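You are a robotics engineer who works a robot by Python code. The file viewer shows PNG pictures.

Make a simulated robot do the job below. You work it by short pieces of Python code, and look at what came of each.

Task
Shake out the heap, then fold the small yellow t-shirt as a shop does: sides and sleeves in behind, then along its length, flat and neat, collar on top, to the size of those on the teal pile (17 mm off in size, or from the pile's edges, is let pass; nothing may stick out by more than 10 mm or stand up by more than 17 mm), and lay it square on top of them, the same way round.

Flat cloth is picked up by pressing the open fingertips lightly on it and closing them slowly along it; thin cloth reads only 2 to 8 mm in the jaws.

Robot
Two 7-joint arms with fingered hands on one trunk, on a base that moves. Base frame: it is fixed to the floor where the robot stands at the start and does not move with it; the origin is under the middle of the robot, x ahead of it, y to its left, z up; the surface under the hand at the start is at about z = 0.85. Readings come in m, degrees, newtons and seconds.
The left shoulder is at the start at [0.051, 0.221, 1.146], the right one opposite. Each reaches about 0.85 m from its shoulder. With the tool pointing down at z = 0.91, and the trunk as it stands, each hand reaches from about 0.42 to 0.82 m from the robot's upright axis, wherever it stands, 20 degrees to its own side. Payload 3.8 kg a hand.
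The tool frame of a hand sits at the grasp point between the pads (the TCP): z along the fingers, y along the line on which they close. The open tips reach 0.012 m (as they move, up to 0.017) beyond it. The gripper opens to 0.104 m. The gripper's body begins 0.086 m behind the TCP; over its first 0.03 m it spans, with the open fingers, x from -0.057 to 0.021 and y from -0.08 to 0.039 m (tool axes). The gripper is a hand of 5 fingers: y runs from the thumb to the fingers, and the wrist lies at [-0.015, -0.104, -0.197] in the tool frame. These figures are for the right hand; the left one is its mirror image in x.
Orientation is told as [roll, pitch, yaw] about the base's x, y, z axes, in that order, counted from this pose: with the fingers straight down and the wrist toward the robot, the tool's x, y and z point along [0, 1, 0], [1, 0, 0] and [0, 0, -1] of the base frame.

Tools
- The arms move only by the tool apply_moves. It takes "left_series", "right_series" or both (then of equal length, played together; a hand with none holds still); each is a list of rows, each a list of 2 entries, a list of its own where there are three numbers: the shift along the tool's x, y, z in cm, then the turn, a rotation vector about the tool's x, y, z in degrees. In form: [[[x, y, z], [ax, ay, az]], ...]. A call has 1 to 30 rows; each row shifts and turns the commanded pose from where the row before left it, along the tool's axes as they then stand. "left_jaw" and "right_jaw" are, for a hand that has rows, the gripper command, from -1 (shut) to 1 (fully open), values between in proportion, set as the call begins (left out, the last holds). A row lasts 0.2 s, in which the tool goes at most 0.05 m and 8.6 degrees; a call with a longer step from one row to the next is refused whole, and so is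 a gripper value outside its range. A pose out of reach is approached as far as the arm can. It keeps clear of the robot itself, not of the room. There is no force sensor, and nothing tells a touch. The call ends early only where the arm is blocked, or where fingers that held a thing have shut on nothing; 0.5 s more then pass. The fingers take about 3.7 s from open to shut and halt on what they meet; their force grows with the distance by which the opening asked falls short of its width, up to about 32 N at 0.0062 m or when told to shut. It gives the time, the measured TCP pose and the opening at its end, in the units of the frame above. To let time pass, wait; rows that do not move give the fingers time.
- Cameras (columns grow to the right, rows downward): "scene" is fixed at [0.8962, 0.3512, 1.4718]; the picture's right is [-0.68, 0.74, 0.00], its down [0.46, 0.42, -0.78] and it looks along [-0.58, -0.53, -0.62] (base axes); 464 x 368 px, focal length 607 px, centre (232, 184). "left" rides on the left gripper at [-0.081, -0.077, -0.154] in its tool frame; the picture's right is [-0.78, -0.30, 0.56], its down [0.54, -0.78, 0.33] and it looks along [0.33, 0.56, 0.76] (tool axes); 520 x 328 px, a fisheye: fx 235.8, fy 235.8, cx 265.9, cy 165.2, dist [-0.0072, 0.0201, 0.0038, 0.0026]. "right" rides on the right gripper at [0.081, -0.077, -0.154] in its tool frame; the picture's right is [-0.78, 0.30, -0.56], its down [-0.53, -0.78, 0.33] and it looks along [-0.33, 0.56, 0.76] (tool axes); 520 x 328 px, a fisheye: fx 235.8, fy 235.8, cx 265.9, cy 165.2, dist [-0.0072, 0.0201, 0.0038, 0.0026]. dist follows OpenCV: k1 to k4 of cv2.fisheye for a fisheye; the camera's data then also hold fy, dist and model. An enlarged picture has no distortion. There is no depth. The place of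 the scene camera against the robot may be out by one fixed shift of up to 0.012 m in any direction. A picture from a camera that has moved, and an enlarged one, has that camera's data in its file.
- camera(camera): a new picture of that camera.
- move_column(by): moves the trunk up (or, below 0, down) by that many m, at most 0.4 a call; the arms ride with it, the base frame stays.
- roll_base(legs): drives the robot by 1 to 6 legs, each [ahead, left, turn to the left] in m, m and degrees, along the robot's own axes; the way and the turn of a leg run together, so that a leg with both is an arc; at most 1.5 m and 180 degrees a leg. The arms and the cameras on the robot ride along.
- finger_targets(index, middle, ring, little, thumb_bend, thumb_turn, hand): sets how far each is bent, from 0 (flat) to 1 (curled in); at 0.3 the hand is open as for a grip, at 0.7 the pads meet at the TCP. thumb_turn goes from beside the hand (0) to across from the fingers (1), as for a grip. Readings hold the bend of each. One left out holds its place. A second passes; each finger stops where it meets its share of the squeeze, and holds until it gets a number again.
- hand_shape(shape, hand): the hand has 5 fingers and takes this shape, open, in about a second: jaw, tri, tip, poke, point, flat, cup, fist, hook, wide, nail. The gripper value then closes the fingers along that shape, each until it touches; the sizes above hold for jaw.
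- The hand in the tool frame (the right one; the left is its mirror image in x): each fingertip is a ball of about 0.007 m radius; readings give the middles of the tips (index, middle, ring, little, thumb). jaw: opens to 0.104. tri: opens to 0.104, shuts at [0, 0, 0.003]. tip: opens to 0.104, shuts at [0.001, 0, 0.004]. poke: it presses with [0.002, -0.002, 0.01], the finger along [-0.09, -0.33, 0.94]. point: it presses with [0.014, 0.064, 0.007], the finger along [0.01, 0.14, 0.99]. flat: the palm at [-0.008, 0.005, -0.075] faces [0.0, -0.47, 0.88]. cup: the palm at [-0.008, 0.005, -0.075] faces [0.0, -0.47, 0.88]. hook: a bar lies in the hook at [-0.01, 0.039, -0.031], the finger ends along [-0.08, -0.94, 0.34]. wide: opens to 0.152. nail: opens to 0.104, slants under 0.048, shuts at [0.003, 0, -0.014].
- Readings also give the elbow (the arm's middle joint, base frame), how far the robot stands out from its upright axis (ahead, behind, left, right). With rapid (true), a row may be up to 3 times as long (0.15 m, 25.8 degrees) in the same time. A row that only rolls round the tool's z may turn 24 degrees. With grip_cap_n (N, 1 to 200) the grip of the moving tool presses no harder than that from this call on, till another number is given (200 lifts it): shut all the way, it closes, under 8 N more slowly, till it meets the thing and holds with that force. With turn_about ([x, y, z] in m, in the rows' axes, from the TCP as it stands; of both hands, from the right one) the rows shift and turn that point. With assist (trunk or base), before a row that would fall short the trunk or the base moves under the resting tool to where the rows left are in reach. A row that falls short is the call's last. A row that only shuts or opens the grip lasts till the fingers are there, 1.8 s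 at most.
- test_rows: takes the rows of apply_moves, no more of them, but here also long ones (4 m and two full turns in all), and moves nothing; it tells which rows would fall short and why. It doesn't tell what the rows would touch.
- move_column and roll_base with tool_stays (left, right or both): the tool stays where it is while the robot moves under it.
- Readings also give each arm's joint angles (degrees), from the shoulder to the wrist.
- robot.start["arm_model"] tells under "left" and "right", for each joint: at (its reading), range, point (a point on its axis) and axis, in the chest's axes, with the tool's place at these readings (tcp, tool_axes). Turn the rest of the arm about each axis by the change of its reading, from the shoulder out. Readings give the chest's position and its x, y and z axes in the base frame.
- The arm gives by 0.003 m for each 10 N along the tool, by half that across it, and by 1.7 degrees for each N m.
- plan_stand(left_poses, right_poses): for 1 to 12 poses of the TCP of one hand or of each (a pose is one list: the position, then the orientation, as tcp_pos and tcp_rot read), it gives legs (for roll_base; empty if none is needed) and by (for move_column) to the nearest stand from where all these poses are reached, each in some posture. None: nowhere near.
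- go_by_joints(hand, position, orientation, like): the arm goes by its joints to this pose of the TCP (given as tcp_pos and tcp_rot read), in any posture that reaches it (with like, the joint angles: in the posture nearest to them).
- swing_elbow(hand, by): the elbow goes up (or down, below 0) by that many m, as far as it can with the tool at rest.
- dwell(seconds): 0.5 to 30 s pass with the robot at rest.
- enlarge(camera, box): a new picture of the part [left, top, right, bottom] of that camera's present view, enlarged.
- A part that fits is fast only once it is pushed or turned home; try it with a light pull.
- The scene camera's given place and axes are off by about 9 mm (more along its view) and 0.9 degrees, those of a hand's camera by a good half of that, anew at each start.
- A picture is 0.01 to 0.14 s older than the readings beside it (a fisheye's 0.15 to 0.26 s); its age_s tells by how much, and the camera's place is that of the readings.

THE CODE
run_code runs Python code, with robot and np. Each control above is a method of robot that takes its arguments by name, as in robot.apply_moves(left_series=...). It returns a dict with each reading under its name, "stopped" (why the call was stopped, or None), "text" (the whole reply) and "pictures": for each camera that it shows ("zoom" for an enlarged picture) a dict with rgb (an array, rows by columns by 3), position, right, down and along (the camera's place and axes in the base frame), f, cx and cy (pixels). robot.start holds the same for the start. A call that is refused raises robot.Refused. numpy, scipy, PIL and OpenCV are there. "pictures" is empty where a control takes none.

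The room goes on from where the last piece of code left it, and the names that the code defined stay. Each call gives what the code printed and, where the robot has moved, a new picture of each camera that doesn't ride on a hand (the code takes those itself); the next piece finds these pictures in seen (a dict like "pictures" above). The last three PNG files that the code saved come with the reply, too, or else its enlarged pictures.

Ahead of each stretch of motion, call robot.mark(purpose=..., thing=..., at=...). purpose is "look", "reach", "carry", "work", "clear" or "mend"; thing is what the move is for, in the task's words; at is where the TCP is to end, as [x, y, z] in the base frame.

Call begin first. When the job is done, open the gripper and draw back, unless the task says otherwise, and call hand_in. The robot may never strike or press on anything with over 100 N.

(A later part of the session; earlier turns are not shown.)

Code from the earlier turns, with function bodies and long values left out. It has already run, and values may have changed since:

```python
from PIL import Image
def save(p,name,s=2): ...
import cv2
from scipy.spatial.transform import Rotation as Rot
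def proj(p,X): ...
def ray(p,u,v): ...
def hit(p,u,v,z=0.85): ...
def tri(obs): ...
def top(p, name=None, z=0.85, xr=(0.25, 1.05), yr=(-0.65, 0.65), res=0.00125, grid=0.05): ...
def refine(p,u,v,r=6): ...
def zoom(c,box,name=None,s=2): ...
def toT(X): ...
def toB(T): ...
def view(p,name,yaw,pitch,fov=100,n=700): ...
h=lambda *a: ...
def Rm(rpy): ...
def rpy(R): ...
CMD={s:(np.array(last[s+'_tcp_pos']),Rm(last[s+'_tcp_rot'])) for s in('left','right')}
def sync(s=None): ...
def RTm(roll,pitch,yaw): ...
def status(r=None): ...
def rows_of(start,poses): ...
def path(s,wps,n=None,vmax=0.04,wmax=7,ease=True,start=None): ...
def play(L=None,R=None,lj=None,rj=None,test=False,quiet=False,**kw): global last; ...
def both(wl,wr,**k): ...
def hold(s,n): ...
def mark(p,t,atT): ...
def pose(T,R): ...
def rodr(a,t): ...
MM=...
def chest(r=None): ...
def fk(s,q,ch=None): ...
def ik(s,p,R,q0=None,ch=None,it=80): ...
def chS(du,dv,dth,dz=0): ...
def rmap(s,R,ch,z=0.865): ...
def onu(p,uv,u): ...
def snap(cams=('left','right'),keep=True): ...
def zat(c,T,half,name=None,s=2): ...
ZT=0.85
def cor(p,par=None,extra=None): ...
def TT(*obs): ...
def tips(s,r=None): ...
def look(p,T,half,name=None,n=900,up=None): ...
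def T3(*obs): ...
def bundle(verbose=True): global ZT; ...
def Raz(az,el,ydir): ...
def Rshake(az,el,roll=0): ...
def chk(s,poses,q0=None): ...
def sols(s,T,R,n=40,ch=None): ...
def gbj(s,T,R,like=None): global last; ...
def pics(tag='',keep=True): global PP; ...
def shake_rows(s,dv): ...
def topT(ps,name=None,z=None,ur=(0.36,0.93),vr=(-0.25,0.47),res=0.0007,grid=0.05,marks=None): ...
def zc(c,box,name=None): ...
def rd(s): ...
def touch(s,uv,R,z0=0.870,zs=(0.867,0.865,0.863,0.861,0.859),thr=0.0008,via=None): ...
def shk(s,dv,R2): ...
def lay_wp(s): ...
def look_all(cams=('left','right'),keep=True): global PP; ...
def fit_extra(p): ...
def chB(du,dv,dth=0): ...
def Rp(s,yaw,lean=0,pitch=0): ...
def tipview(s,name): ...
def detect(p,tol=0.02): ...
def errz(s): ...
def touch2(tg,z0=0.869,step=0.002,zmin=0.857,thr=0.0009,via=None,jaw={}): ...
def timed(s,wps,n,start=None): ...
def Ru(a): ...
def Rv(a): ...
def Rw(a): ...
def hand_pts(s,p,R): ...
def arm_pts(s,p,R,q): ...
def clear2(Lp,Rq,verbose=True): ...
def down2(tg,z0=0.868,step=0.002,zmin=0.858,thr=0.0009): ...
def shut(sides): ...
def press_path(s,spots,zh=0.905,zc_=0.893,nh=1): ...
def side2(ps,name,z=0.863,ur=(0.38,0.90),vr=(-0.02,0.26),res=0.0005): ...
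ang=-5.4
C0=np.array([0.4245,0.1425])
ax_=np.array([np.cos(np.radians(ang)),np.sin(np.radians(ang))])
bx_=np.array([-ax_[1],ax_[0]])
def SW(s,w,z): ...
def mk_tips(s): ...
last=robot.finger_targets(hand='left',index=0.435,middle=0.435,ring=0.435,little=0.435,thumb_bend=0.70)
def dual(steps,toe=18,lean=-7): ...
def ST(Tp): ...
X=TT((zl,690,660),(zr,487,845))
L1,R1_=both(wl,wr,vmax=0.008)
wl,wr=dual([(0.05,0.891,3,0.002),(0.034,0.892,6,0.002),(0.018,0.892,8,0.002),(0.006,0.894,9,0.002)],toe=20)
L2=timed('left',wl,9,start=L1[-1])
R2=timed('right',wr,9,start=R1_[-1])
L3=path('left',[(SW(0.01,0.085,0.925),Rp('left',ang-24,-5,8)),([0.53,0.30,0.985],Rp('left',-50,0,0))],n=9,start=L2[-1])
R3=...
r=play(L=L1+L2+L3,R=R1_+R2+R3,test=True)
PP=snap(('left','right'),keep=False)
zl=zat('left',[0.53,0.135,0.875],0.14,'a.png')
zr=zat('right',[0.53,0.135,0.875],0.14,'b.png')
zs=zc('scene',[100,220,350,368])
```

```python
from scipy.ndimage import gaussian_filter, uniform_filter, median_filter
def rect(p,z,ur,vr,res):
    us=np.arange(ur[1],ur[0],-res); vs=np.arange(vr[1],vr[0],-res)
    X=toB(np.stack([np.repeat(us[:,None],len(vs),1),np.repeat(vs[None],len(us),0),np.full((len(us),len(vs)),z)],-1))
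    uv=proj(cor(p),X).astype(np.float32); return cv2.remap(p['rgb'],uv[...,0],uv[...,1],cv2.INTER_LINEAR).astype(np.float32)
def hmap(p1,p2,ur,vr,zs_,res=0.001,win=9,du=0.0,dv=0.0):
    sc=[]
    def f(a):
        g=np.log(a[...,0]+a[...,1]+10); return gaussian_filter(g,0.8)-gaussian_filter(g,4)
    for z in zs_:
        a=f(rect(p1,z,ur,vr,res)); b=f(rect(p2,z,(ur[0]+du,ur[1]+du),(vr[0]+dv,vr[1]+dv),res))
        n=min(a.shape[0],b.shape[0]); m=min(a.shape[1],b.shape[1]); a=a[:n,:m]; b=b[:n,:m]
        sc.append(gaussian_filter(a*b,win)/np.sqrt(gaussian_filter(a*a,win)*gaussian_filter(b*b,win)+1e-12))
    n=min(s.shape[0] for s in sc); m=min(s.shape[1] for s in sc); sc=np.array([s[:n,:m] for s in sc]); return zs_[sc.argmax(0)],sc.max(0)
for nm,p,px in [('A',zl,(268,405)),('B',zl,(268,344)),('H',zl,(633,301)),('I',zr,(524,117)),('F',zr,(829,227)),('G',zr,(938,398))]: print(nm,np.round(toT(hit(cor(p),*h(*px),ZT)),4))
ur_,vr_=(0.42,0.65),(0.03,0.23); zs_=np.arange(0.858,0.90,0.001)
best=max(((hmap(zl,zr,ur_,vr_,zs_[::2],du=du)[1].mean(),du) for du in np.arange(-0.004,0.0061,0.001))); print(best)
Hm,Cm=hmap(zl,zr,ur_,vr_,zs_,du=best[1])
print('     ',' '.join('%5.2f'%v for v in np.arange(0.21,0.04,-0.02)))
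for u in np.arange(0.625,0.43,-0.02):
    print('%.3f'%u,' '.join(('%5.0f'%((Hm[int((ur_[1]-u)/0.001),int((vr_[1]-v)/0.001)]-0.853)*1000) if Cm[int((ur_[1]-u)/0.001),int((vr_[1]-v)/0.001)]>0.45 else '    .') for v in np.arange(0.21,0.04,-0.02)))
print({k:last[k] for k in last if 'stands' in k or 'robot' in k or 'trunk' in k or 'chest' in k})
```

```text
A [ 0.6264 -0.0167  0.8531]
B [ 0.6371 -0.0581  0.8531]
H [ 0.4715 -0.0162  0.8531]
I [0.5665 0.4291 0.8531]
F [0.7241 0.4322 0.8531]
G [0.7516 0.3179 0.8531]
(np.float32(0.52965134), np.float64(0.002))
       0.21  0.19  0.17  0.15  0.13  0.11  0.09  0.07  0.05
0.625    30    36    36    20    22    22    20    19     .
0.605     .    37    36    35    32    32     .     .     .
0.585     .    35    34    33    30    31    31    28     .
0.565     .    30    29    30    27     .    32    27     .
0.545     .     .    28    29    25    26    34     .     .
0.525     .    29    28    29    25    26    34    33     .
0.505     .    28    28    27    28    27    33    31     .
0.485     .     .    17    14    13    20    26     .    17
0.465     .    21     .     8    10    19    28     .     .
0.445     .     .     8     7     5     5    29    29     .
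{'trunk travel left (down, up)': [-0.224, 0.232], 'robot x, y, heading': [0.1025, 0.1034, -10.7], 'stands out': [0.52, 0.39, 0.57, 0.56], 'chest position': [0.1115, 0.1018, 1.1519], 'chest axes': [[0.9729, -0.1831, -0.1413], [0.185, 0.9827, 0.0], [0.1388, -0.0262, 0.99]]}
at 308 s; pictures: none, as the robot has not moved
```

```python
print({s:np.round(MM[s]['rg']).tolist() for s in MM})
c_now,C_now=chest(); bx,by,bh=last['robot x, y, heading']; b_now=np.array([bx,by,0.]); print(np.round(toT(b_now),4),bh)
def Rz(a): return Rot.from_euler('z',a,degrees=True).as_matrix()
def ch_at(ub,vb,dh):
    b=toB([ub,vb,0]); return b+Rz(dh)@(c_now-b_now), Rz(dh)@C_now
def moved(p,R,ub,vb,dh):
    b=toB([ub,vb,0]); return b+Rz(dh)@(p-b_now), Rz(dh)@R
pa=1.5; PC=np.array([0.478,-0.303]); pax=np.array([np.cos(np.radians(pa)),np.sin(np.radians(pa))]); pbx=np.array([-pax[1],pax[0]])
def PW(s,w,z): return [*(PC+s*pax+w*pbx),z]
def duo(F,a,steps,toe=18,lean=-7,w=0.069):
    return [(F(s,w,z),Rp('left',a-toe,lean,pt)) for s,z,pt in steps],[(F(s,-w,z),Rp('right',a+toe,lean,pt)) for s,z,pt in steps]
def run(s,poses,q,ch):
    E=[];worst=0
    for p,R in poses:
        q,e=ik(s,p,R,q,ch); worst=max(worst,e); E.append(toT(fk(s,q,ch)[2][3]))
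    return q,worst,np.array(E)
wl,wr=duo(SW,ang,[(0.19,0.93,0),(0.19,0.865,0),(0.18,0.95,-10),(0.17,1.125,-25)])
Lp,Rq=both(wl,wr,vmax=0.05)
qL,e1,_=run('left',Lp,last['left_joint angles'],None); qR,e2,ER=run('right',Rq,last['right_joint angles'],None); print(e1,e2,np.round(qL),np.round(qR),np.round(ER[-1],3))
lay=[(0.205,1.125,-25),(0.18,1.085,-27),(0.14,1.06,-28),(0.095,1.025,-28),(0.055,0.98,-28),(0.03,0.94,-28),(0.025,0.915,-25),(-0.025,0.915,-15)]
res_=[]
for ub in (0.06,0.02,-0.02,-0.06):
  for vb in (0.0,-0.05,-0.10,-0.15):
    for dh in (0,-12,-24):
        ch=ch_at(ub,vb,dh); wl,wr=duo(PW,pa,lay)
        L_=path('left',wl,vmax=0.06,wmax=10,ease=False,start=moved(*Lp[-1],ub,vb,dh)); R_=path('right',wr,vmax=0.06,wmax=10,ease=False,start=moved(*Rq[-1],ub,vb,dh))
        q1,e1,E1=run('left',L_,qL,ch); q2,e2,E2=run('right',R_,qR,ch)
        res_.append((ub,vb,dh,e1,e2,E2[:,1].min()))
        if max(e1,e2)<0.003: print(ub,vb,dh,'elbow min v %.3f'%E2[:,1].min(),np.round(E2[-1],2),np.round(q1),np.round(q2))
```

```text
{'left': [[-66.0, 170.0], [-23.0, 147.0], [-147.0, 147.0], [2.0, 144.0], [-164.0, 164.0], [-115.0, 115.0], [-172.0, 172.0]], 'right': [[-66.0, 170.0], [-23.0, 147.0], [-147.0, 147.0], [2.0, 144.0], [-164.0, 164.0], [-115.0, 115.0], [-172.0, 172.0]]}
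[0.0817 0.1205 0.    ] -10.7
0.0001894557415640093 5.9311298614141825e-05 [ 86.  56. -56. 124.  60. -63.  47.] [119.  55. -90. 129.  55. -63.  74.] [ 0.308 -0.324  1.215]
0.06 0.0 0 elbow min v -0.515 [ 0.01 -0.5   1.15] [ 78.  -5. -89. 102.  19. -88.  89.] [ 92. 116. -99. 127. 109. -28. -23.]
0.06 0.0 -12 elbow min v -0.519 [ 0.01 -0.51  1.14] [ 76.   7. -86. 111.  17. -95.  91.] [ 88.  94. -92. 121. 103. -28. -16.]
0.06 0.0 -24 elbow min v -0.514 [ 0.   -0.51  1.12] [  73.   19.  -83.  119.   15. -102.   95.] [ 86.  73. -89. 112. 101. -31. -14.]
0.06 -0.05 0 elbow min v -0.564 [ 0.02 -0.55  1.14] [ 76.   5. -88. 113.  18. -89.  87.] [  96.  114. -103.  134.   89.  -27.   -3.]
0.06 -0.05 -12 elbow min v -0.570 [ 0.02 -0.57  1.14] [ 73.  16. -85. 121.  16. -96.  90.] [ 94.  91. -99. 127.  85. -27.   4.]
0.06 -0.05 -24 elbow min v -0.565 [ 0.02 -0.56  1.13] [  70.   28.  -82.  129.   14. -103.   94.] [ 92.  71. -95. 118.  87. -29.   3.]
0.06 -0.1 0 elbow min v -0.615 [ 0.04 -0.61  1.14] [ 74.  15. -86. 122.  17. -89.  85.] [  95.  109. -103.  140.   68.  -27.   21.]
0.06 -0.1 -12 elbow min v -0.619 [ 0.04 -0.62  1.14] [ 71.  26. -83. 130.  15. -96.  89.] [  98.   87. -104.  133.   66.  -28.   26.]
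0.06 -0.1 -24 elbow min v -0.614 [ 0.04 -0.61  1.14] [  67.   39.  -80.  139.   13. -102.   94.] [  96.   66. -100.  123.   71.  -28.   23.]
0.06 -0.15 -12 elbow min v -0.669 [ 0.08 -0.67  1.14] [ 68.  37. -81. 139.  14. -93.  87.] [  96.   80. -103.  137.   50.  -33.   45.]
0.02 0.0 0 elbow min v -0.514 [ 0.01 -0.51  1.15] [ 78.  -4. -87.  97.  20. -82.  85.] [ 88. 107. -94. 121. 108. -26. -20.]
0.02 0.0 -12 elbow min v -0.519 [ 0.01 -0.52  1.14] [ 76.   9. -84. 106.  18. -90.  88.] [ 87.  86. -91. 114. 102. -29. -14.]
0.02 0.0 -24 elbow min v -0.512 [ 0.   -0.51  1.12] [ 73.  22. -80. 116.  16. -96.  91.] [ 85.  66. -86. 104. 101. -33. -14.]
0.02 -0.05 0 elbow min v -0.564 [ 0.02 -0.56  1.14] [ 76.   6. -86. 107.  19. -84.  83.] [  95.  105. -100.  128.   88.  -26.    2.]
0.02 -0.05 -12 elbow min v -0.570 [ 0.02 -0.57  1.14] [ 73.  19. -82. 116.  17. -90.  87.] [ 93.  84. -97. 120.  86. -27.   6.]
0.02 -0.05 -24 elbow min v -0.561 [ 0.02 -0.56  1.12] [ 70.  32. -79. 126.  16. -96.  91.] [ 90.  63. -93. 110.  89. -30.   2.]
0.02 -0.1 0 elbow min v -0.614 [ 0.04 -0.61  1.14] [ 74.  16. -84. 116.  19. -84.  81.] [  97.  101. -103.  134.   68.  -28.   24.]
0.02 -0.1 -12 elbow min v -0.619 [ 0.04 -0.62  1.14] [ 71.  28. -80. 125.  17. -90.  85.] [  97.   79. -102.  125.   69.  -28.   26.]
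0.02 -0.1 -24 elbow min v -0.608 [ 0.04 -0.61  1.13] [ 67.  42. -77. 135.  15. -95.  90.] [ 94.  59. -97. 115.  74. -29.  20.]
0.02 -0.15 0 elbow min v -0.664 [ 0.08 -0.66  1.14] [ 71.  26. -81. 124.  19. -82.  79.] [  97.   94. -104.  138.   51.  -32.   44.]
0.02 -0.15 -12 elbow min v -0.665 [ 0.08 -0.66  1.14] [ 68.  39. -78. 133.  17. -87.  83.] [  97.   73. -102.  129.   54.  -32.   44.]
-0.02 0.0 -12 elbow min v -0.518 [ 0.01 -0.52  1.13] [ 76.  10. -82. 101.  19. -84.  84.] [ 86.  79. -88. 106. 102. -30. -13.]
-0.02 -0.05 0 elbow min v -0.564 [ 0.02 -0.56  1.14] [ 77.   6. -84. 101.  21. -78.  80.] [ 93.  97. -98. 121.  88. -26.   3.]
-0.02 -0.05 -12 elbow min v -0.567 [ 0.02 -0.57  1.13] [ 74.  20. -80. 111.  19. -85.  83.] [ 92.  76. -95. 112.  88. -28.   4.]
-0.02 -0.1 0 elbow min v -0.614 [ 0.04 -0.61  1.14] [ 75.  16. -82. 110.  21. -78.  77.] [  97.   93. -102.  126.   70.  -28.   24.]
-0.02 -0.1 -12 elbow min v -0.613 [ 0.04 -0.61  1.14] [ 71.  30. -78. 120.  19. -84.  81.] [ 96.  72. -99. 117.  72. -28.  23.]
-0.02 -0.1 -24 elbow min v -0.598 [ 0.03 -0.6   1.12] [ 68.  44. -74. 129.  18. -88.  87.] [ 91.  52. -93. 106.  78. -30.  16.]
-0.02 -0.15 0 elbow min v -0.661 [ 0.07 -0.66  1.14] [ 72.  25. -79. 118.  21. -77.  75.] [  97.   87. -103.  130.   54.  -31.   43.]
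-0.02 -0.15 -12 elbow min v -0.656 [ 0.07 -0.66  1.14] [ 69.  40. -76. 127.  20. -81.  80.] [  97.   66. -101.  120.   58.  -31.   41.]
-0.02 -0.15 -24 elbow min v -0.639 [ 0.05 -0.64  1.13] [ 65.  56. -72. 137.  19. -84.  86.] [ 94.  47. -97. 109.  65. -31.  32.]
-0.06 -0.05 -12 elbow min v -0.559 [ 0.02 -0.56  1.13] [ 75.  20. -79. 105.  21. -79.  80.] [ 90.  69. -91. 103.  90. -29.   1.]
-0.06 -0.1 0 elbow min v -0.610 [ 0.04 -0.61  1.14] [ 76.  15. -81. 103.  23. -72.  74.] [  96.   86. -100.  118.   73.  -27.   22.]
-0.06 -0.1 -12 elbow min v -0.604 [ 0.03 -0.6   1.13] [ 72.  30. -77. 113.  21. -78.  78.] [ 93.  65. -96. 108.  76. -29.  19.]
-0.06 -0.15 0 elbow min v -0.654 [ 0.07 -0.65  1.14] [ 74.  24. -78. 110.  24. -71.  71.] [  97.   80. -102.  122.   58.  -30.   40.]
-0.06 -0.15 -12 elbow min v -0.645 [ 0.06 -0.64  1.13] [ 70.  39. -74. 120.  22. -76.  76.] [ 95.  60. -99. 111.  63. -30.  36.]
at 308 s; pictures: none, as the robot has not moved
```

```python
for ub in (0.08,0.05,0.02):
  for vb in (0.03,0.05,0.075):
    for dh in (0,-10,-20):
        ch=ch_at(ub,vb,dh); wl,wr=duo(PW,pa,lay)
        L_=path('left',wl,vmax=0.06,wmax=10,ease=False,start=moved(*Lp[-1],ub,vb,dh)); R_=path('right',wr,vmax=0.06,wmax=10,ease=False,start=moved(*Rq[-1],ub,vb,dh))
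        qs=[];q1=qL;q2=qR;w=0;ev=[]
        for a,b in zip(L_,path('right',wr,n=len(L_),ease=False,start=moved(*Rq[-1],ub,vb,dh))):
            q1,e1=ik('left',*a,q1,ch); q2,e2=ik('right',*b,q2,ch); w=max(w,e1,e2); qs.append(np.r_[q1,q2]); ev.append(toT(fk('right',q2,ch)[2][3])[1])
        qs=np.array(qs)
        print(ub,vb,dh,'err %.3f elbow %.3f'%(w,min(ev)),'L q2min %.0f q4min %.0f q6min %.0f'%(qs[:,1].min(),qs[:,3].min(),qs[:,5].min()),'R q4min %.0f q6max %.0f'%(qs[:,10].min(),qs[:,12].max()))
r=robot.test_rows(left_series=rows_of(CMD['left'],Lp[:5])); print(r.keys())
save(PP['left'],'a.png'); save(PP['right'],'b.png')
```

```text
0.08 0.03 0 err 0.000 elbow -0.484 L q2min -14 q4min 60 q6min -89 R q4min 85 q6max -25
0.08 0.03 -10 err 0.000 elbow -0.489 L q2min -2 q4min 74 q6min -95 R q4min 77 q6max -19
0.08 0.03 -20 err 0.000 elbow -0.487 L q2min 8 q4min 85 q6min -101 R q4min 68 q6max -22
0.08 0.05 0 err 0.000 elbow -0.465 L q2min -19 q4min 54 q6min -88 R q4min 82 q6max -27
0.08 0.05 -10 err 0.000 elbow -0.469 L q2min -5 q4min 69 q6min -94 R q4min 72 q6max -22
0.08 0.05 -20 err 0.000 elbow -0.467 L q2min 5 q4min 82 q6min -100 R q4min 62 q6max -25
0.08 0.075 0 err 0.008 elbow -0.439 L q2min -20 q4min 49 q6min -85 R q4min 77 q6max -30
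0.08 0.075 -10 err 0.000 elbow -0.444 L q2min -10 q4min 61 q6min -92 R q4min 68 q6max -26
0.08 0.075 -20 err 0.000 elbow -0.442 L q2min 0 q4min 75 q6min -98 R q4min 55 q6max -29
0.05 0.03 0 err 0.000 elbow -0.484 L q2min -17 q4min 50 q6min -85 R q4min 77 q6max -22
0.05 0.03 -10 err 0.000 elbow -0.489 L q2min -1 q4min 67 q6min -91 R q4min 66 q6max -19
0.05 0.03 -20 err 0.000 elbow -0.486 L q2min 10 q4min 80 q6min -97 R q4min 53 q6max -24
0.05 0.05 0 err 0.002 elbow -0.464 L q2min -20 q4min 43 q6min -75 R q4min 74 q6max -24
0.05 0.05 -10 err 0.000 elbow -0.469 L q2min -5 q4min 60 q6min -90 R q4min 63 q6max -22
0.05 0.05 -20 err 0.000 elbow -0.466 L q2min 7 q4min 76 q6min -96 R q4min 48 q6max -27
0.05 0.075 0 err 0.022 elbow -0.439 L q2min -20 q4min 44 q6min -77 R q4min 68 q6max -28
0.05 0.075 -10 err 0.000 elbow -0.444 L q2min -11 q4min 52 q6min -88 R q4min 58 q6max -26
0.05 0.075 -20 err 0.000 elbow -0.441 L q2min 2 q4min 67 q6min -95 R q4min 42 q6max -30
0.02 0.03 0 err 0.003 elbow -0.484 L q2min -20 q4min 37 q6min -71 R q4min 68 q6max -20
0.02 0.03 -10 err 0.000 elbow -0.489 L q2min -4 q4min 57 q6min -87 R q4min 55 q6max -20
0.02 0.03 -20 err 0.000 elbow -0.486 L q2min 12 q4min 73 q6min -93 R q4min 37 q6max -26
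0.02 0.05 0 err 0.014 elbow -0.465 L q2min -20 q4min 39 q6min -71 R q4min 64 q6max -23
0.02 0.05 -10 err 0.000 elbow -0.469 L q2min -9 q4min 50 q6min -86 R q4min 51 q6max -23
0.02 0.05 -20 err 0.000 elbow -0.466 L q2min 9 q4min 67 q6min -92 R q4min 32 q6max -28
0.02 0.075 0 err 0.035 elbow -0.439 L q2min -20 q4min 39 q6min -73 R q4min 58 q6max -26
0.02 0.075 -10 err 0.000 elbow -0.444 L q2min -15 q4min 41 q6min -84 R q4min 42 q6max -27
0.02 0.075 -20 err 0.001 elbow -0.441 L q2min 4 q4min 60 q6min -91 R q4min 11 q6max -32
dict_keys(['stopped', 'text', 'every row is in reach', 'left fingertips at the last pose, as now bent (base frame)', 'pictures'])
at 308 s; pictures: scene, a.png, b.png
```

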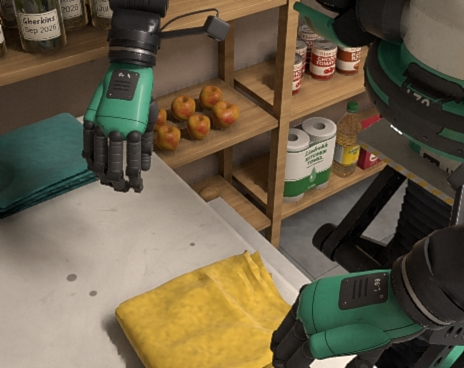

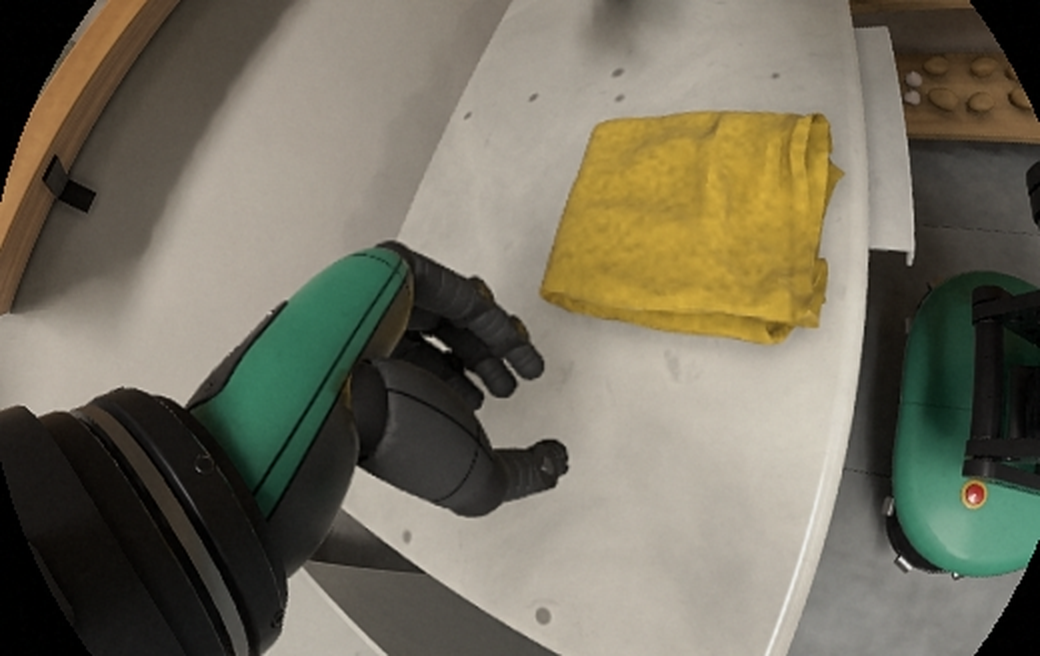

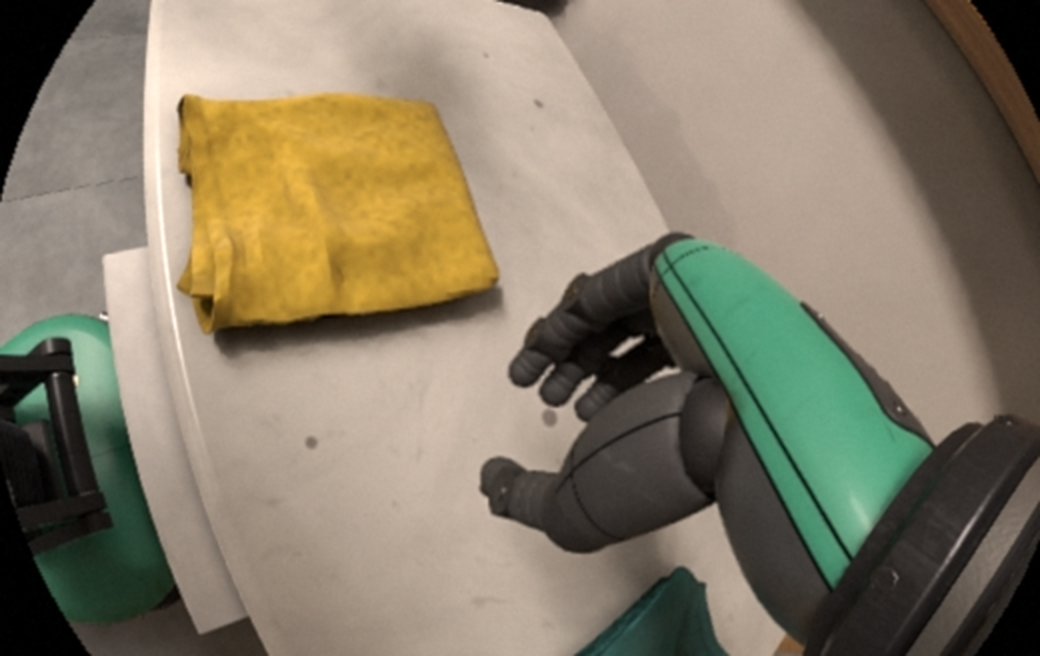

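```python
TOE,LEAN=13,-10
LF=Rp('left',ang-TOE,LEAN,0); RF=Rp('right',ang+TOE,LEAN,0)
wL,wR=0.0635,-0.058
sL0,sL1,sR0,sR1=0.193,0.218,0.210,0.224
Lp,Rq=both([(SW(0.16,0.11,0.945),Rp('left',-28,-7,0)),(SW(sL0-0.003,wL+0.002,0.912),LF),(SW(sL0,wL,0.897),LF)],[(SW(0.175,-0.11,0.945),Rp('right',18,-7,0)),(SW(sR0-0.003,wR-0.002,0.912),RF),(SW(sR0,wR,0.897),RF)],vmax=0.03)
clear2(Lp,Rq)
r=play(L=Lp,R=Rq,test=True)
zs0=zc('scene',[100,220,350,368])
if 'every row' in r['text']:
    mark('reach','fold end of the yellow t-shirt',SW(sR1,wR,0.865))
    play(L=Lp,R=Rq,lj=0.0,rj=0.0)
    print([ST(t) for t in toT(tips('left'))]); print([ST(t) for t in toT(tips('right'))])
    zl=zat('left',SW(0.17,0,0.875),0.13,'a.png')
    zr=zat('right',SW(0.17,0,0.875),0.13,'b.png')
    zs=zc('scene',[100,220,350,368],'c.png')
```

```text
min gap (np.float64(0.007), 11, 11, 8, np.float64(0.0), np.float64(0.0), np.float64(-0.28)) worst ik 0.0 0.0 r elbow min v -0.37 q [ 74.  45. -71. 107.  56. -62.  46.] [ 100.   42. -102.  107.   57.  -54.   73.]
every row is in reach
left fingertips at the last pose, as now bent (base frame): [[0.661, 0.054, 0.894], [0.669, 0.069, 0.891], [0.678, 0.083, 0.892], [0.688, 0.097, 0.902], [0.626, 0.08, 0.894]]
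right fingertips at the last pose, as now bent (base frame): [[0.651, -0.045, 0.894], [0.65, -0.061, 0.891], [0.649, -0.078, 0.892], [0.65, -0.096, 0.901], [0.606, -0.048, 0.894]]
left T [0.6218 0.1876 0.8971] rotT [-10.2   0.  -18.6] err [-0.8  0.   0.1] w 0.051 q [72.8, 45.1, -70.0, 106.6, 55.9, -62.2, 45.9] elb [0.34 0.53 1.06]
right T [0.6277 0.0661 0.8959] rotT [10.   0.   7.6] err [-0.5  1.1 -1.1] w 0.0506 q [99.6, 42.1, -101.7, 106.7, 56.3, -54.6, 73.4] elb [ 0.37 -0.28  1.15]
t 310.6 stopped None
[array([0.2214, 0.0499, 0.8944]), array([0.2271, 0.0658, 0.8905]), array([0.2303, 0.0826, 0.8921]), array([0.2361, 0.0995, 0.9021]), array([0.1586, 0.0707, 0.8947])]
[array([ 0.2407, -0.0429,  0.8926]), array([ 0.243 , -0.0584,  0.8897]), array([ 0.2481, -0.0754,  0.8917]), array([ 0.2538, -0.0932,  0.9004]), array([ 0.1768, -0.0643,  0.8932])]
at 311 s; pictures: scene, a.png, b.png, c.png
```

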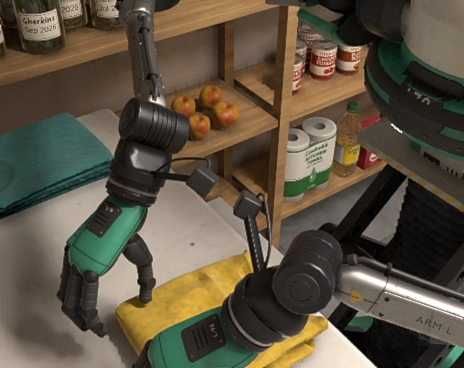

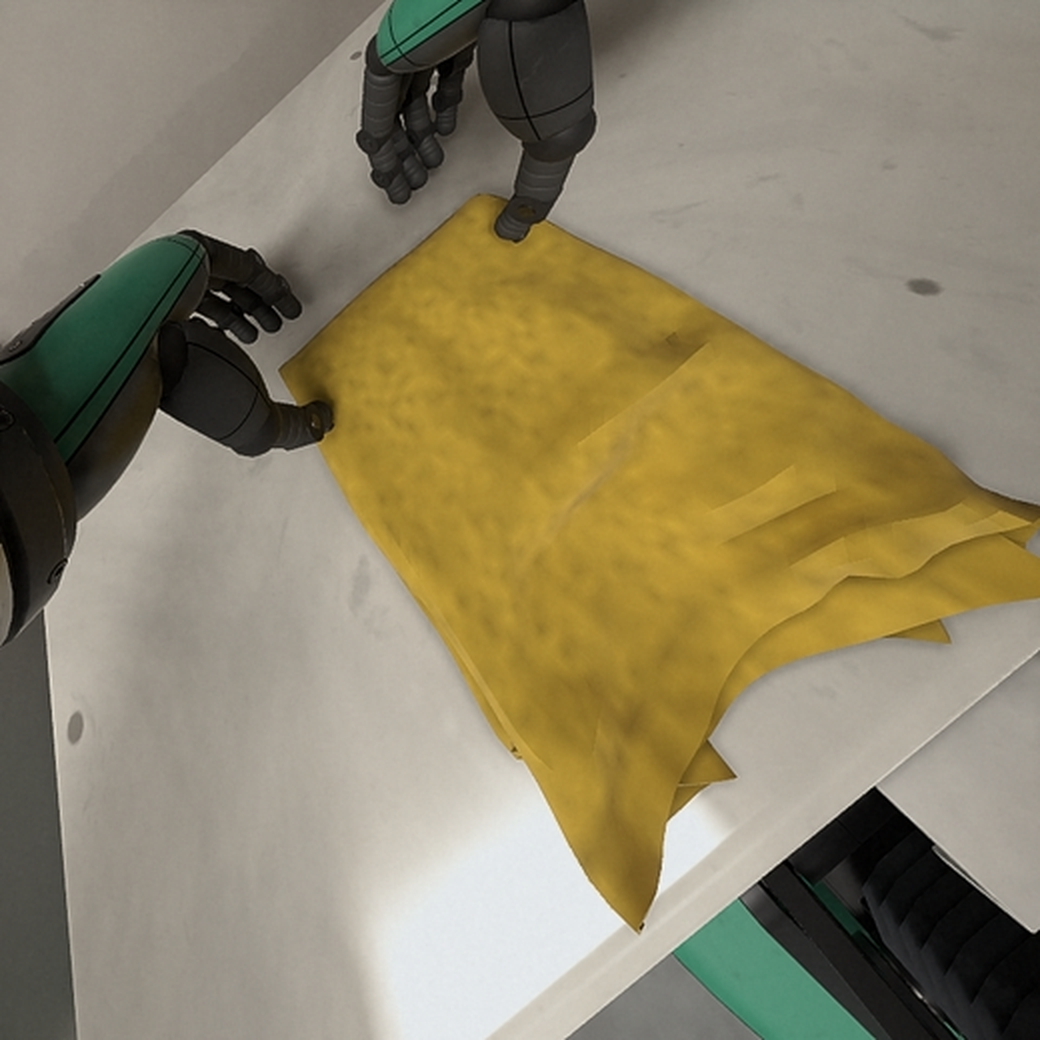

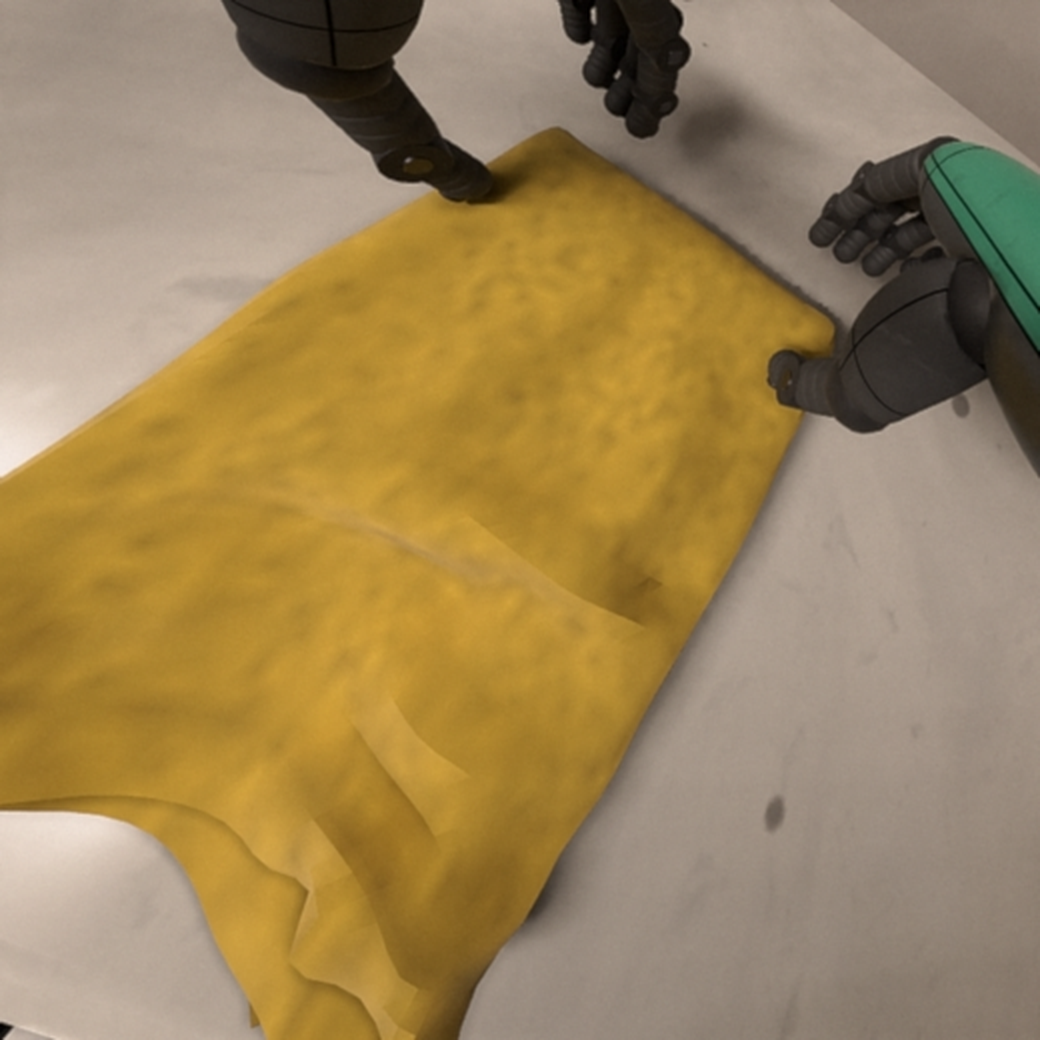

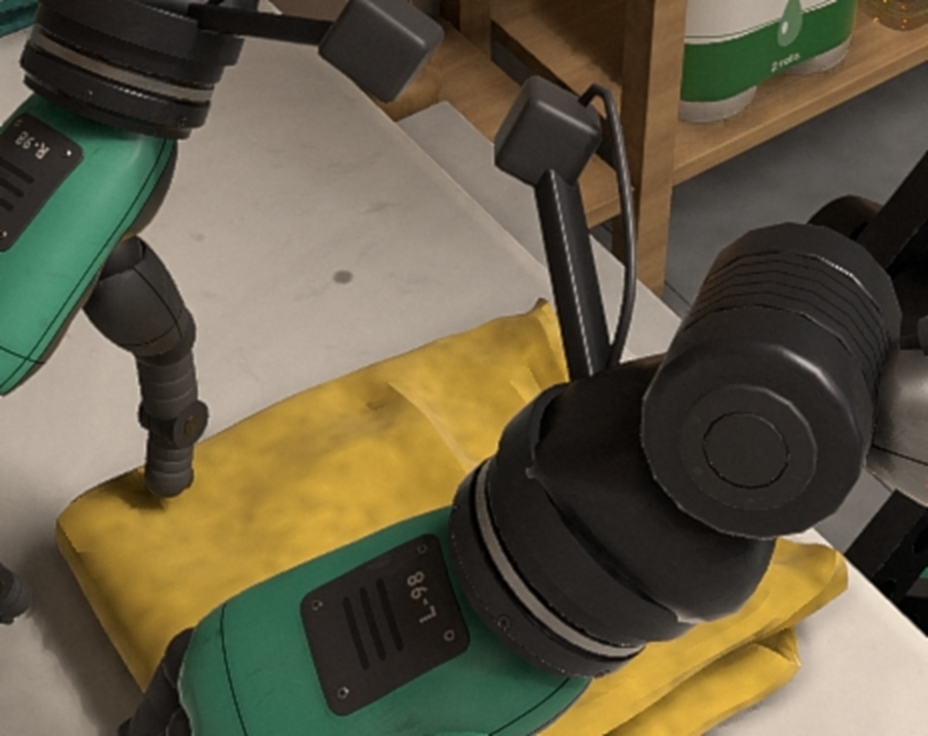

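```python
mark('work','hem half of the yellow t-shirt (draw it flush with the shoulders)',SW(sR1,wR,0.878))
zl0,zr0,zs0=zl,zr,zs
Lp=timed('left',[(SW(sL0+0.002,wL,0.883),LF),(SW(sL0+0.008,wL,0.877),LF),(SW(sL0+0.017,wL,0.876),LF),(SW(sL1,wL,0.876),LF)],9)
Rq=timed('right',[(SW(sR0+0.001,wR,0.883),RF),(SW(sR0+0.004,wR,0.877),RF),(SW(sR0+0.009,wR,0.876),RF),(SW(sR1,wR,0.876),RF)],9)
play(L=Lp,R=Rq)
zl=zat('left',SW(0.17,0,0.875),0.15,'a.png')
zs=zc('scene',[100,220,350,368],'b.png')
side2([[zl0],[zl]],'c.png',z=0.876,ur=(0.39,0.69),vr=(0.0,0.26),res=0.0005)
```

```text
left T [0.6461 0.1856 0.8762] rotT [-10.2   0.  -18.6] err [-1.4  0.4  0.2] w 0.0513 q [73.1, 42.0, -71.6, 99.9, 56.0, -59.1, 43.1] elb [0.35 0.52 1.05]
right T [0.6409 0.0647 0.8751] rotT [10.   0.   7.7] err [-1.1  1.  -0.9] w 0.0521 q [99.2, 40.4, -104.0, 103.0, 55.8, -51.3, 73.1] elb [ 0.37 -0.27  1.14]
t 312.7 stopped None
at 313 s; pictures: scene, a.png, b.png, c.png
```

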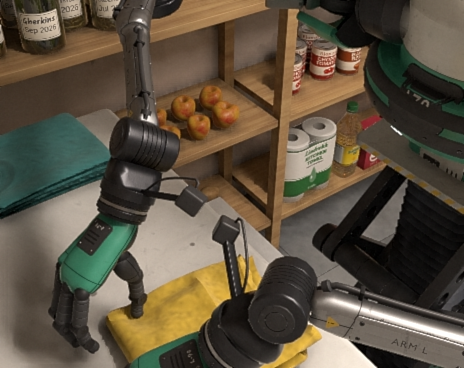

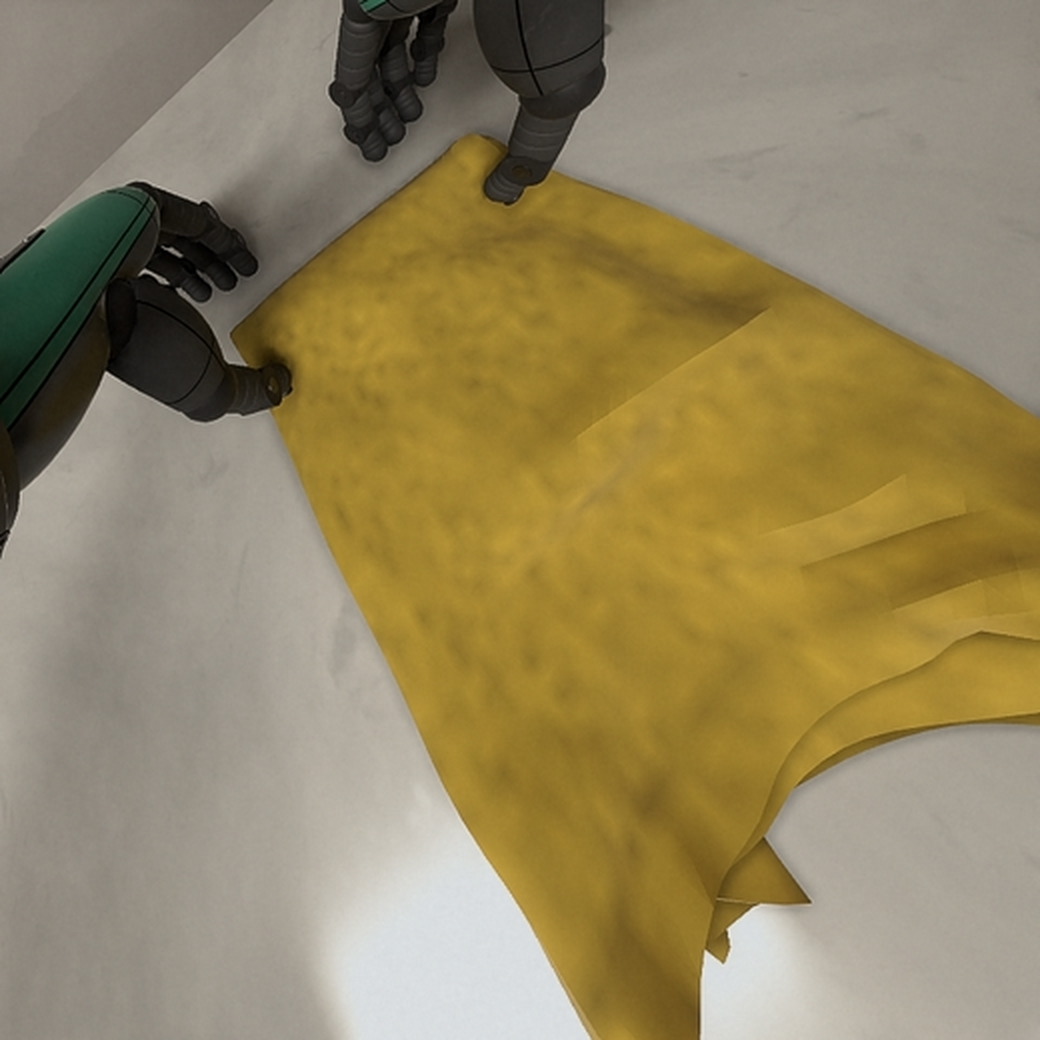

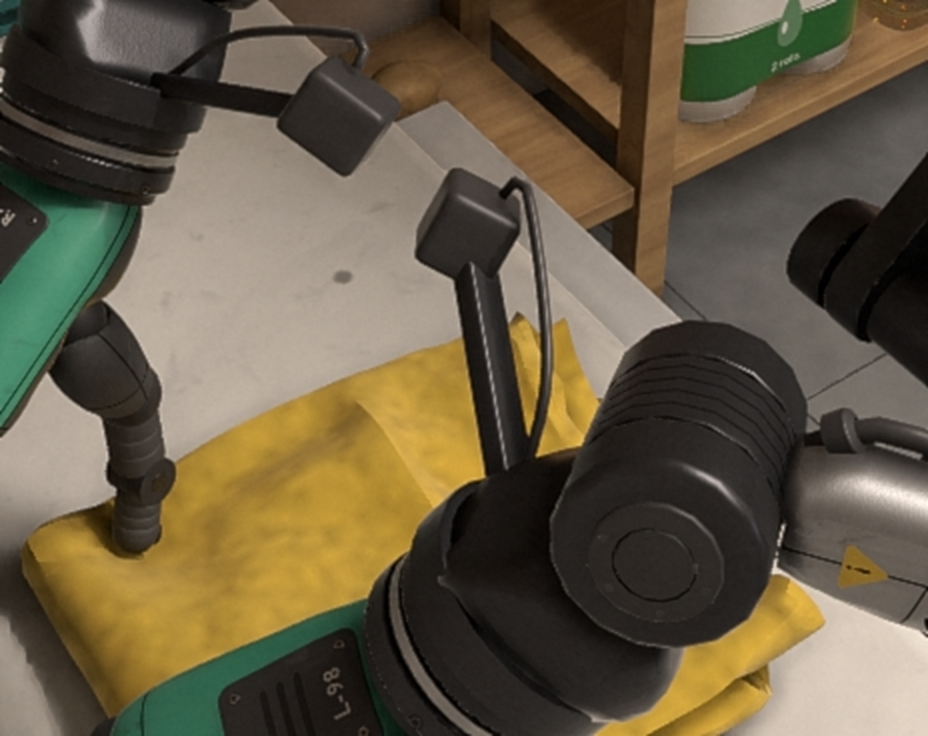

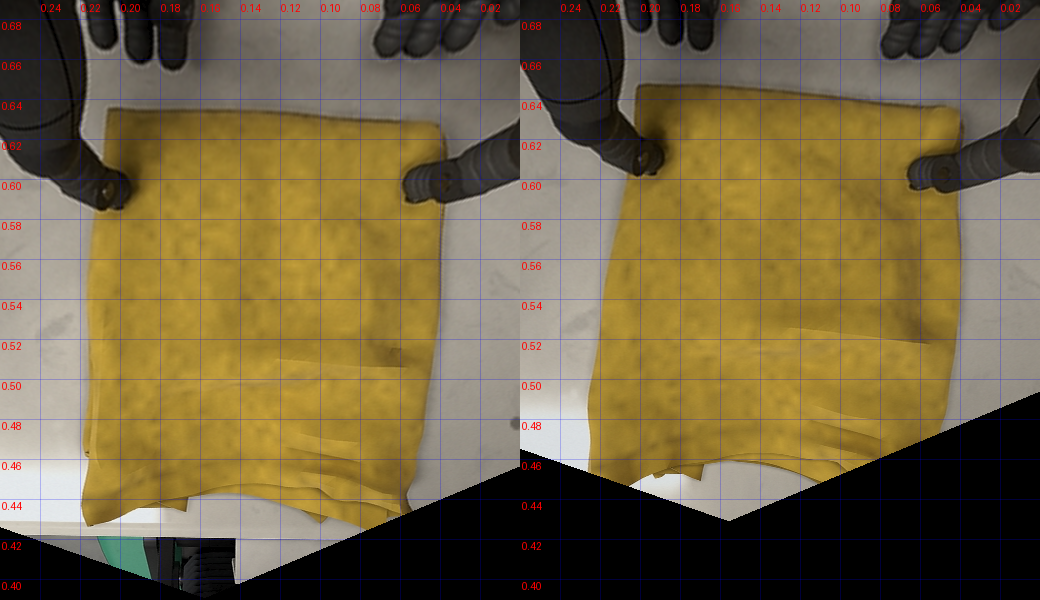

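```python
mark('reach','fold end of the yellow t-shirt',SW(sR1-0.024,wR,0.87))
LF=Rp('left',ang-TOE,LEAN,6); RF=Rp('right',ang+TOE,LEAN,6)
pl=np.array(SW(sL1,wL,0.8695)); pr=np.array(SW(sR1,wR,0.8705))
Lp,Rq=both([(pl,LF)],[(pr,RF)],vmax=0.004,wmax=3)
play(L=Lp,R=Rq,quiet=True); print(rd('left')); print(rd('right'))
yl=np.array([np.cos(np.radians(ang-TOE)),np.sin(np.radians(ang-TOE)),0]); yr=np.array([np.cos(np.radians(ang+TOE)),np.sin(np.radians(ang+TOE)),0])
n=8
Lp=[(toB(pl-yl*0.021*(i+1)/n),LF) for i in range(n)]; Rq=[(toB(pr-yr*0.021*(i+1)/n),RF) for i in range(n)]
play(L=Lp+[Lp[-1]]*3,R=Rq+[Rq[-1]]*3,lj=-1,rj=-1,quiet=True)
print(rd('left')); print(rd('right'))
if max(np.linalg.norm(tips(s)[0]-tips(s)[4]) for s in ('left','right'))>0.022: shut(['left','right'])
print(last['left_grip_width'],last['right_grip_width'])
pl2=pl-yl*0.021; pr2=pr-yr*0.021
zl=zat('left',SW(0.17,0,0.875),0.13,'a.png')
zl_=zat('left',pr2,0.05); zr_=zat('right',pl2,0.05)
Image.fromarray(np.hstack([zl_['rgb'],zr_['rgb']])).resize((1560,780)).save('b.png')
zs=zc('scene',[80,220,350,368],'c.png')
```

```text
z 0.8695 err [-1.  -0.   0.6] rot [0.1 0.  0.2] tipsz [3.8 4.7 0.1 2.5] tipsy [ 31.5  33.4  32.7 -34.3]
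z 0.8705 err [-0.9  1.5 -0.1] rot [ 0.3  0.2 -0. ] tipsz [ 4.4  4.5 -0.5  2.7] tipsy [ 33.6  32.4  33.5 -33.5]
z 0.8695 err [-1.2 -0.8  0.7] rot [0.  0.  0.2] tipsz [4.7 4.6 0.5 4.1] tipsy [  5.8   2.6   0.1 -12.1]
z 0.8705 err [-0.7  1.6  0.7] rot [ 0.2  0.2 -0.1] tipsz [5.5 4.2 0.4 4.3] tipsy [  4.9   6.5   1.2 -16.4]
left z 0.8695 err [-1.1 -0.7  0.8] rot [0.  0.  0.2] tipsz [4.7 4.6 0.5 4.1] tipsy [  5.8   3.2   0.1 -12.1]
right z 0.8705 err [-1.   1.6  0.6] rot [ 0.2  0.2 -0.1] tipsz [5.7 4.1 0.8 4.2] tipsy [  6.3   5.8  -0.1 -10.8]
0.0 0.0
at 317 s; pictures: scene, a.png, b.png, c.png
```

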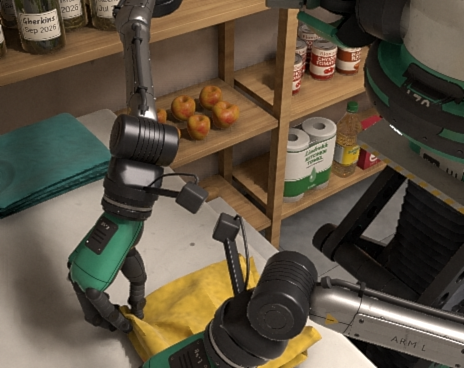

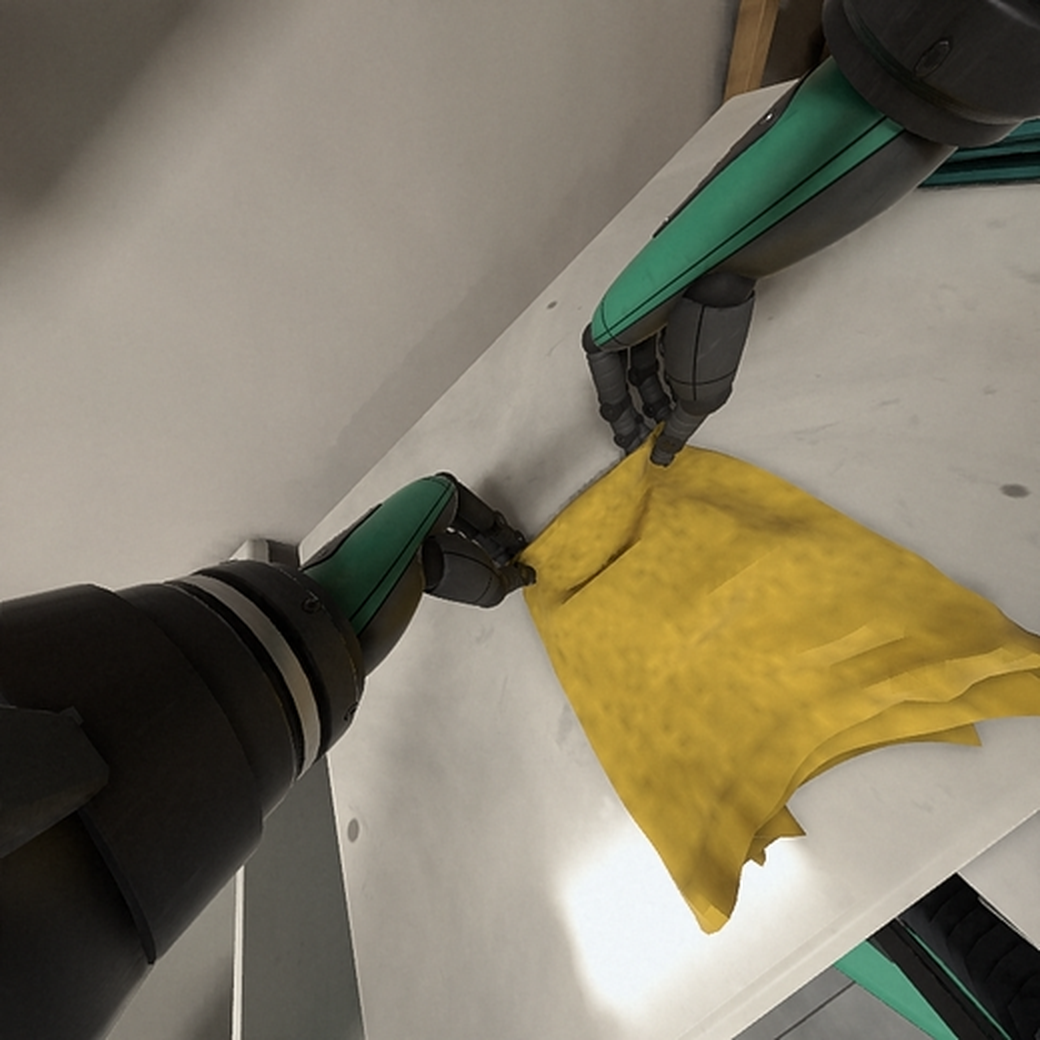

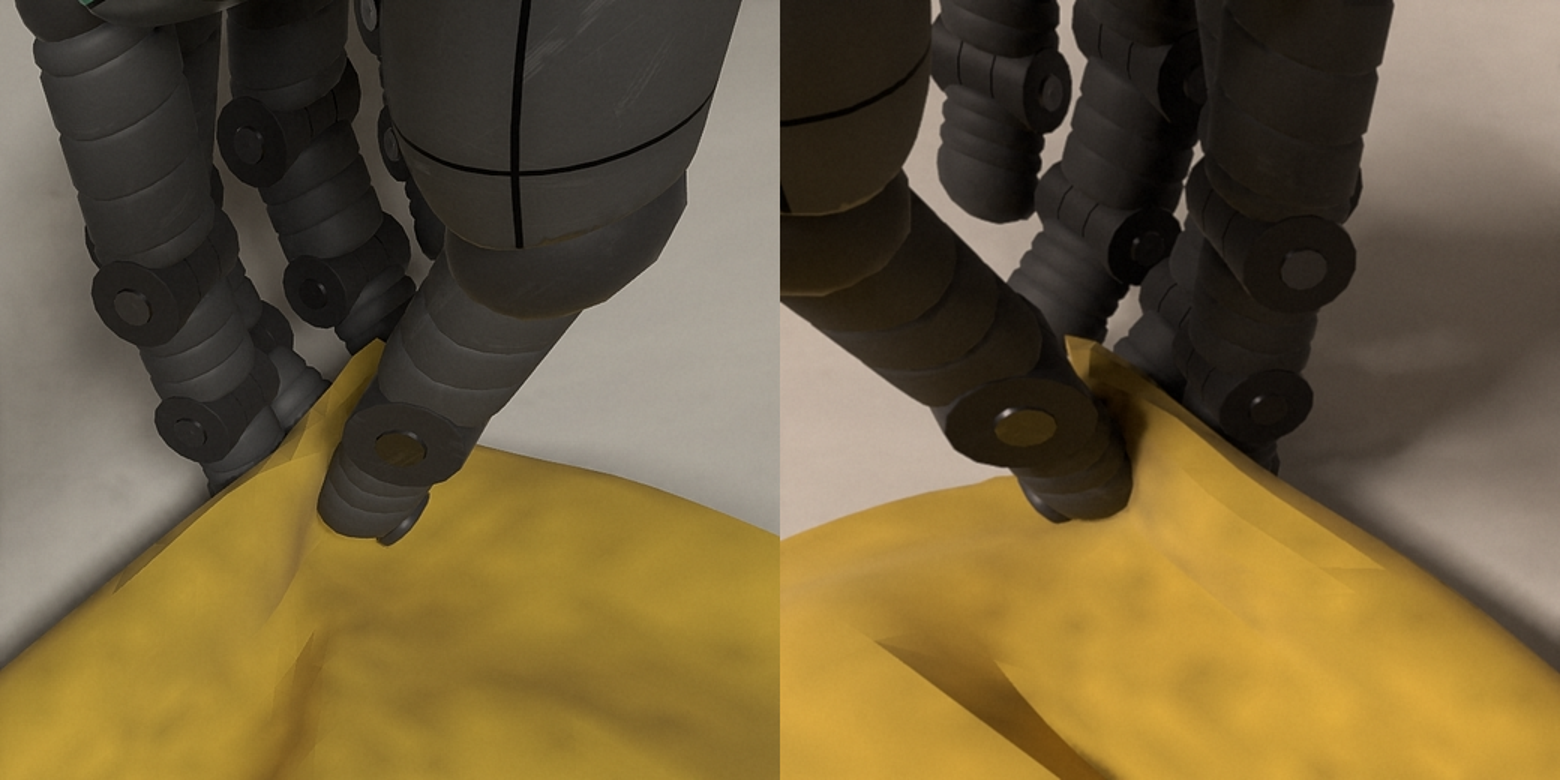

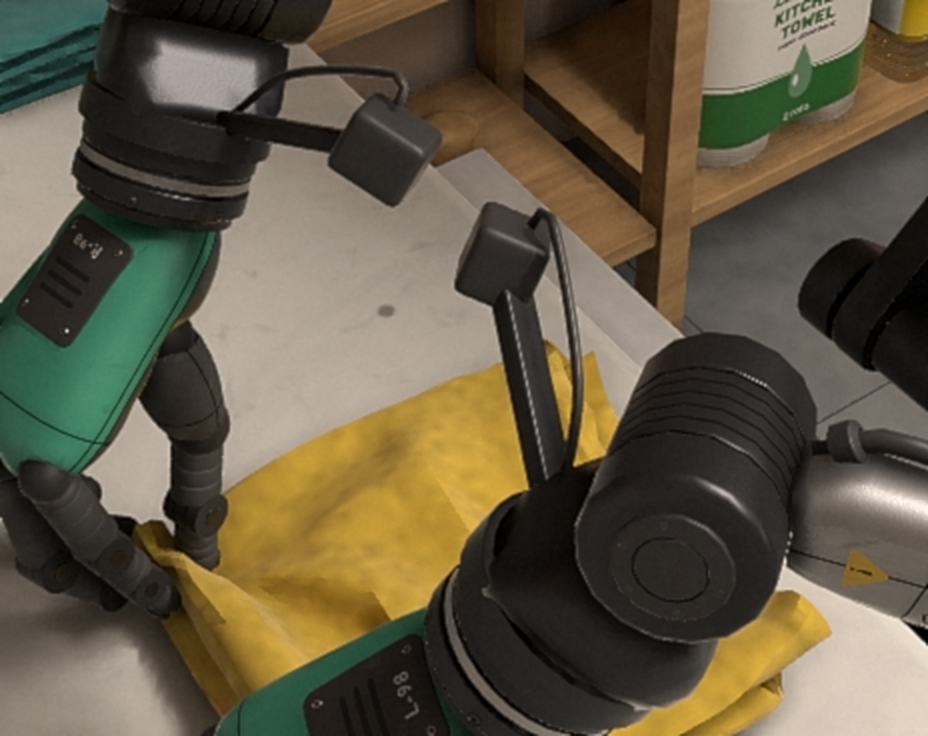

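```python
status()
```

```text
left T [0.6264 0.1911 0.8703] rotT [-10.    6.  -18.6] err [-1.1 -0.7  0.8] w 0.0 q [73.6, 41.8, -71.6, 100.1, 60.1, -64.4, 42.2] elb [0.35 0.52 1.05]
right T [0.6202 0.0625 0.8711] rotT [10.2  6.2  7.7] err [-1.   1.6  0.6] w 0.0 q [99.3, 40.5, -103.1, 103.2, 63.4, -54.5, 69.2] elb [ 0.37 -0.27  1.14]
t 317.2 stopped None
at 317 s; pictures: none, as the robot has not moved
```

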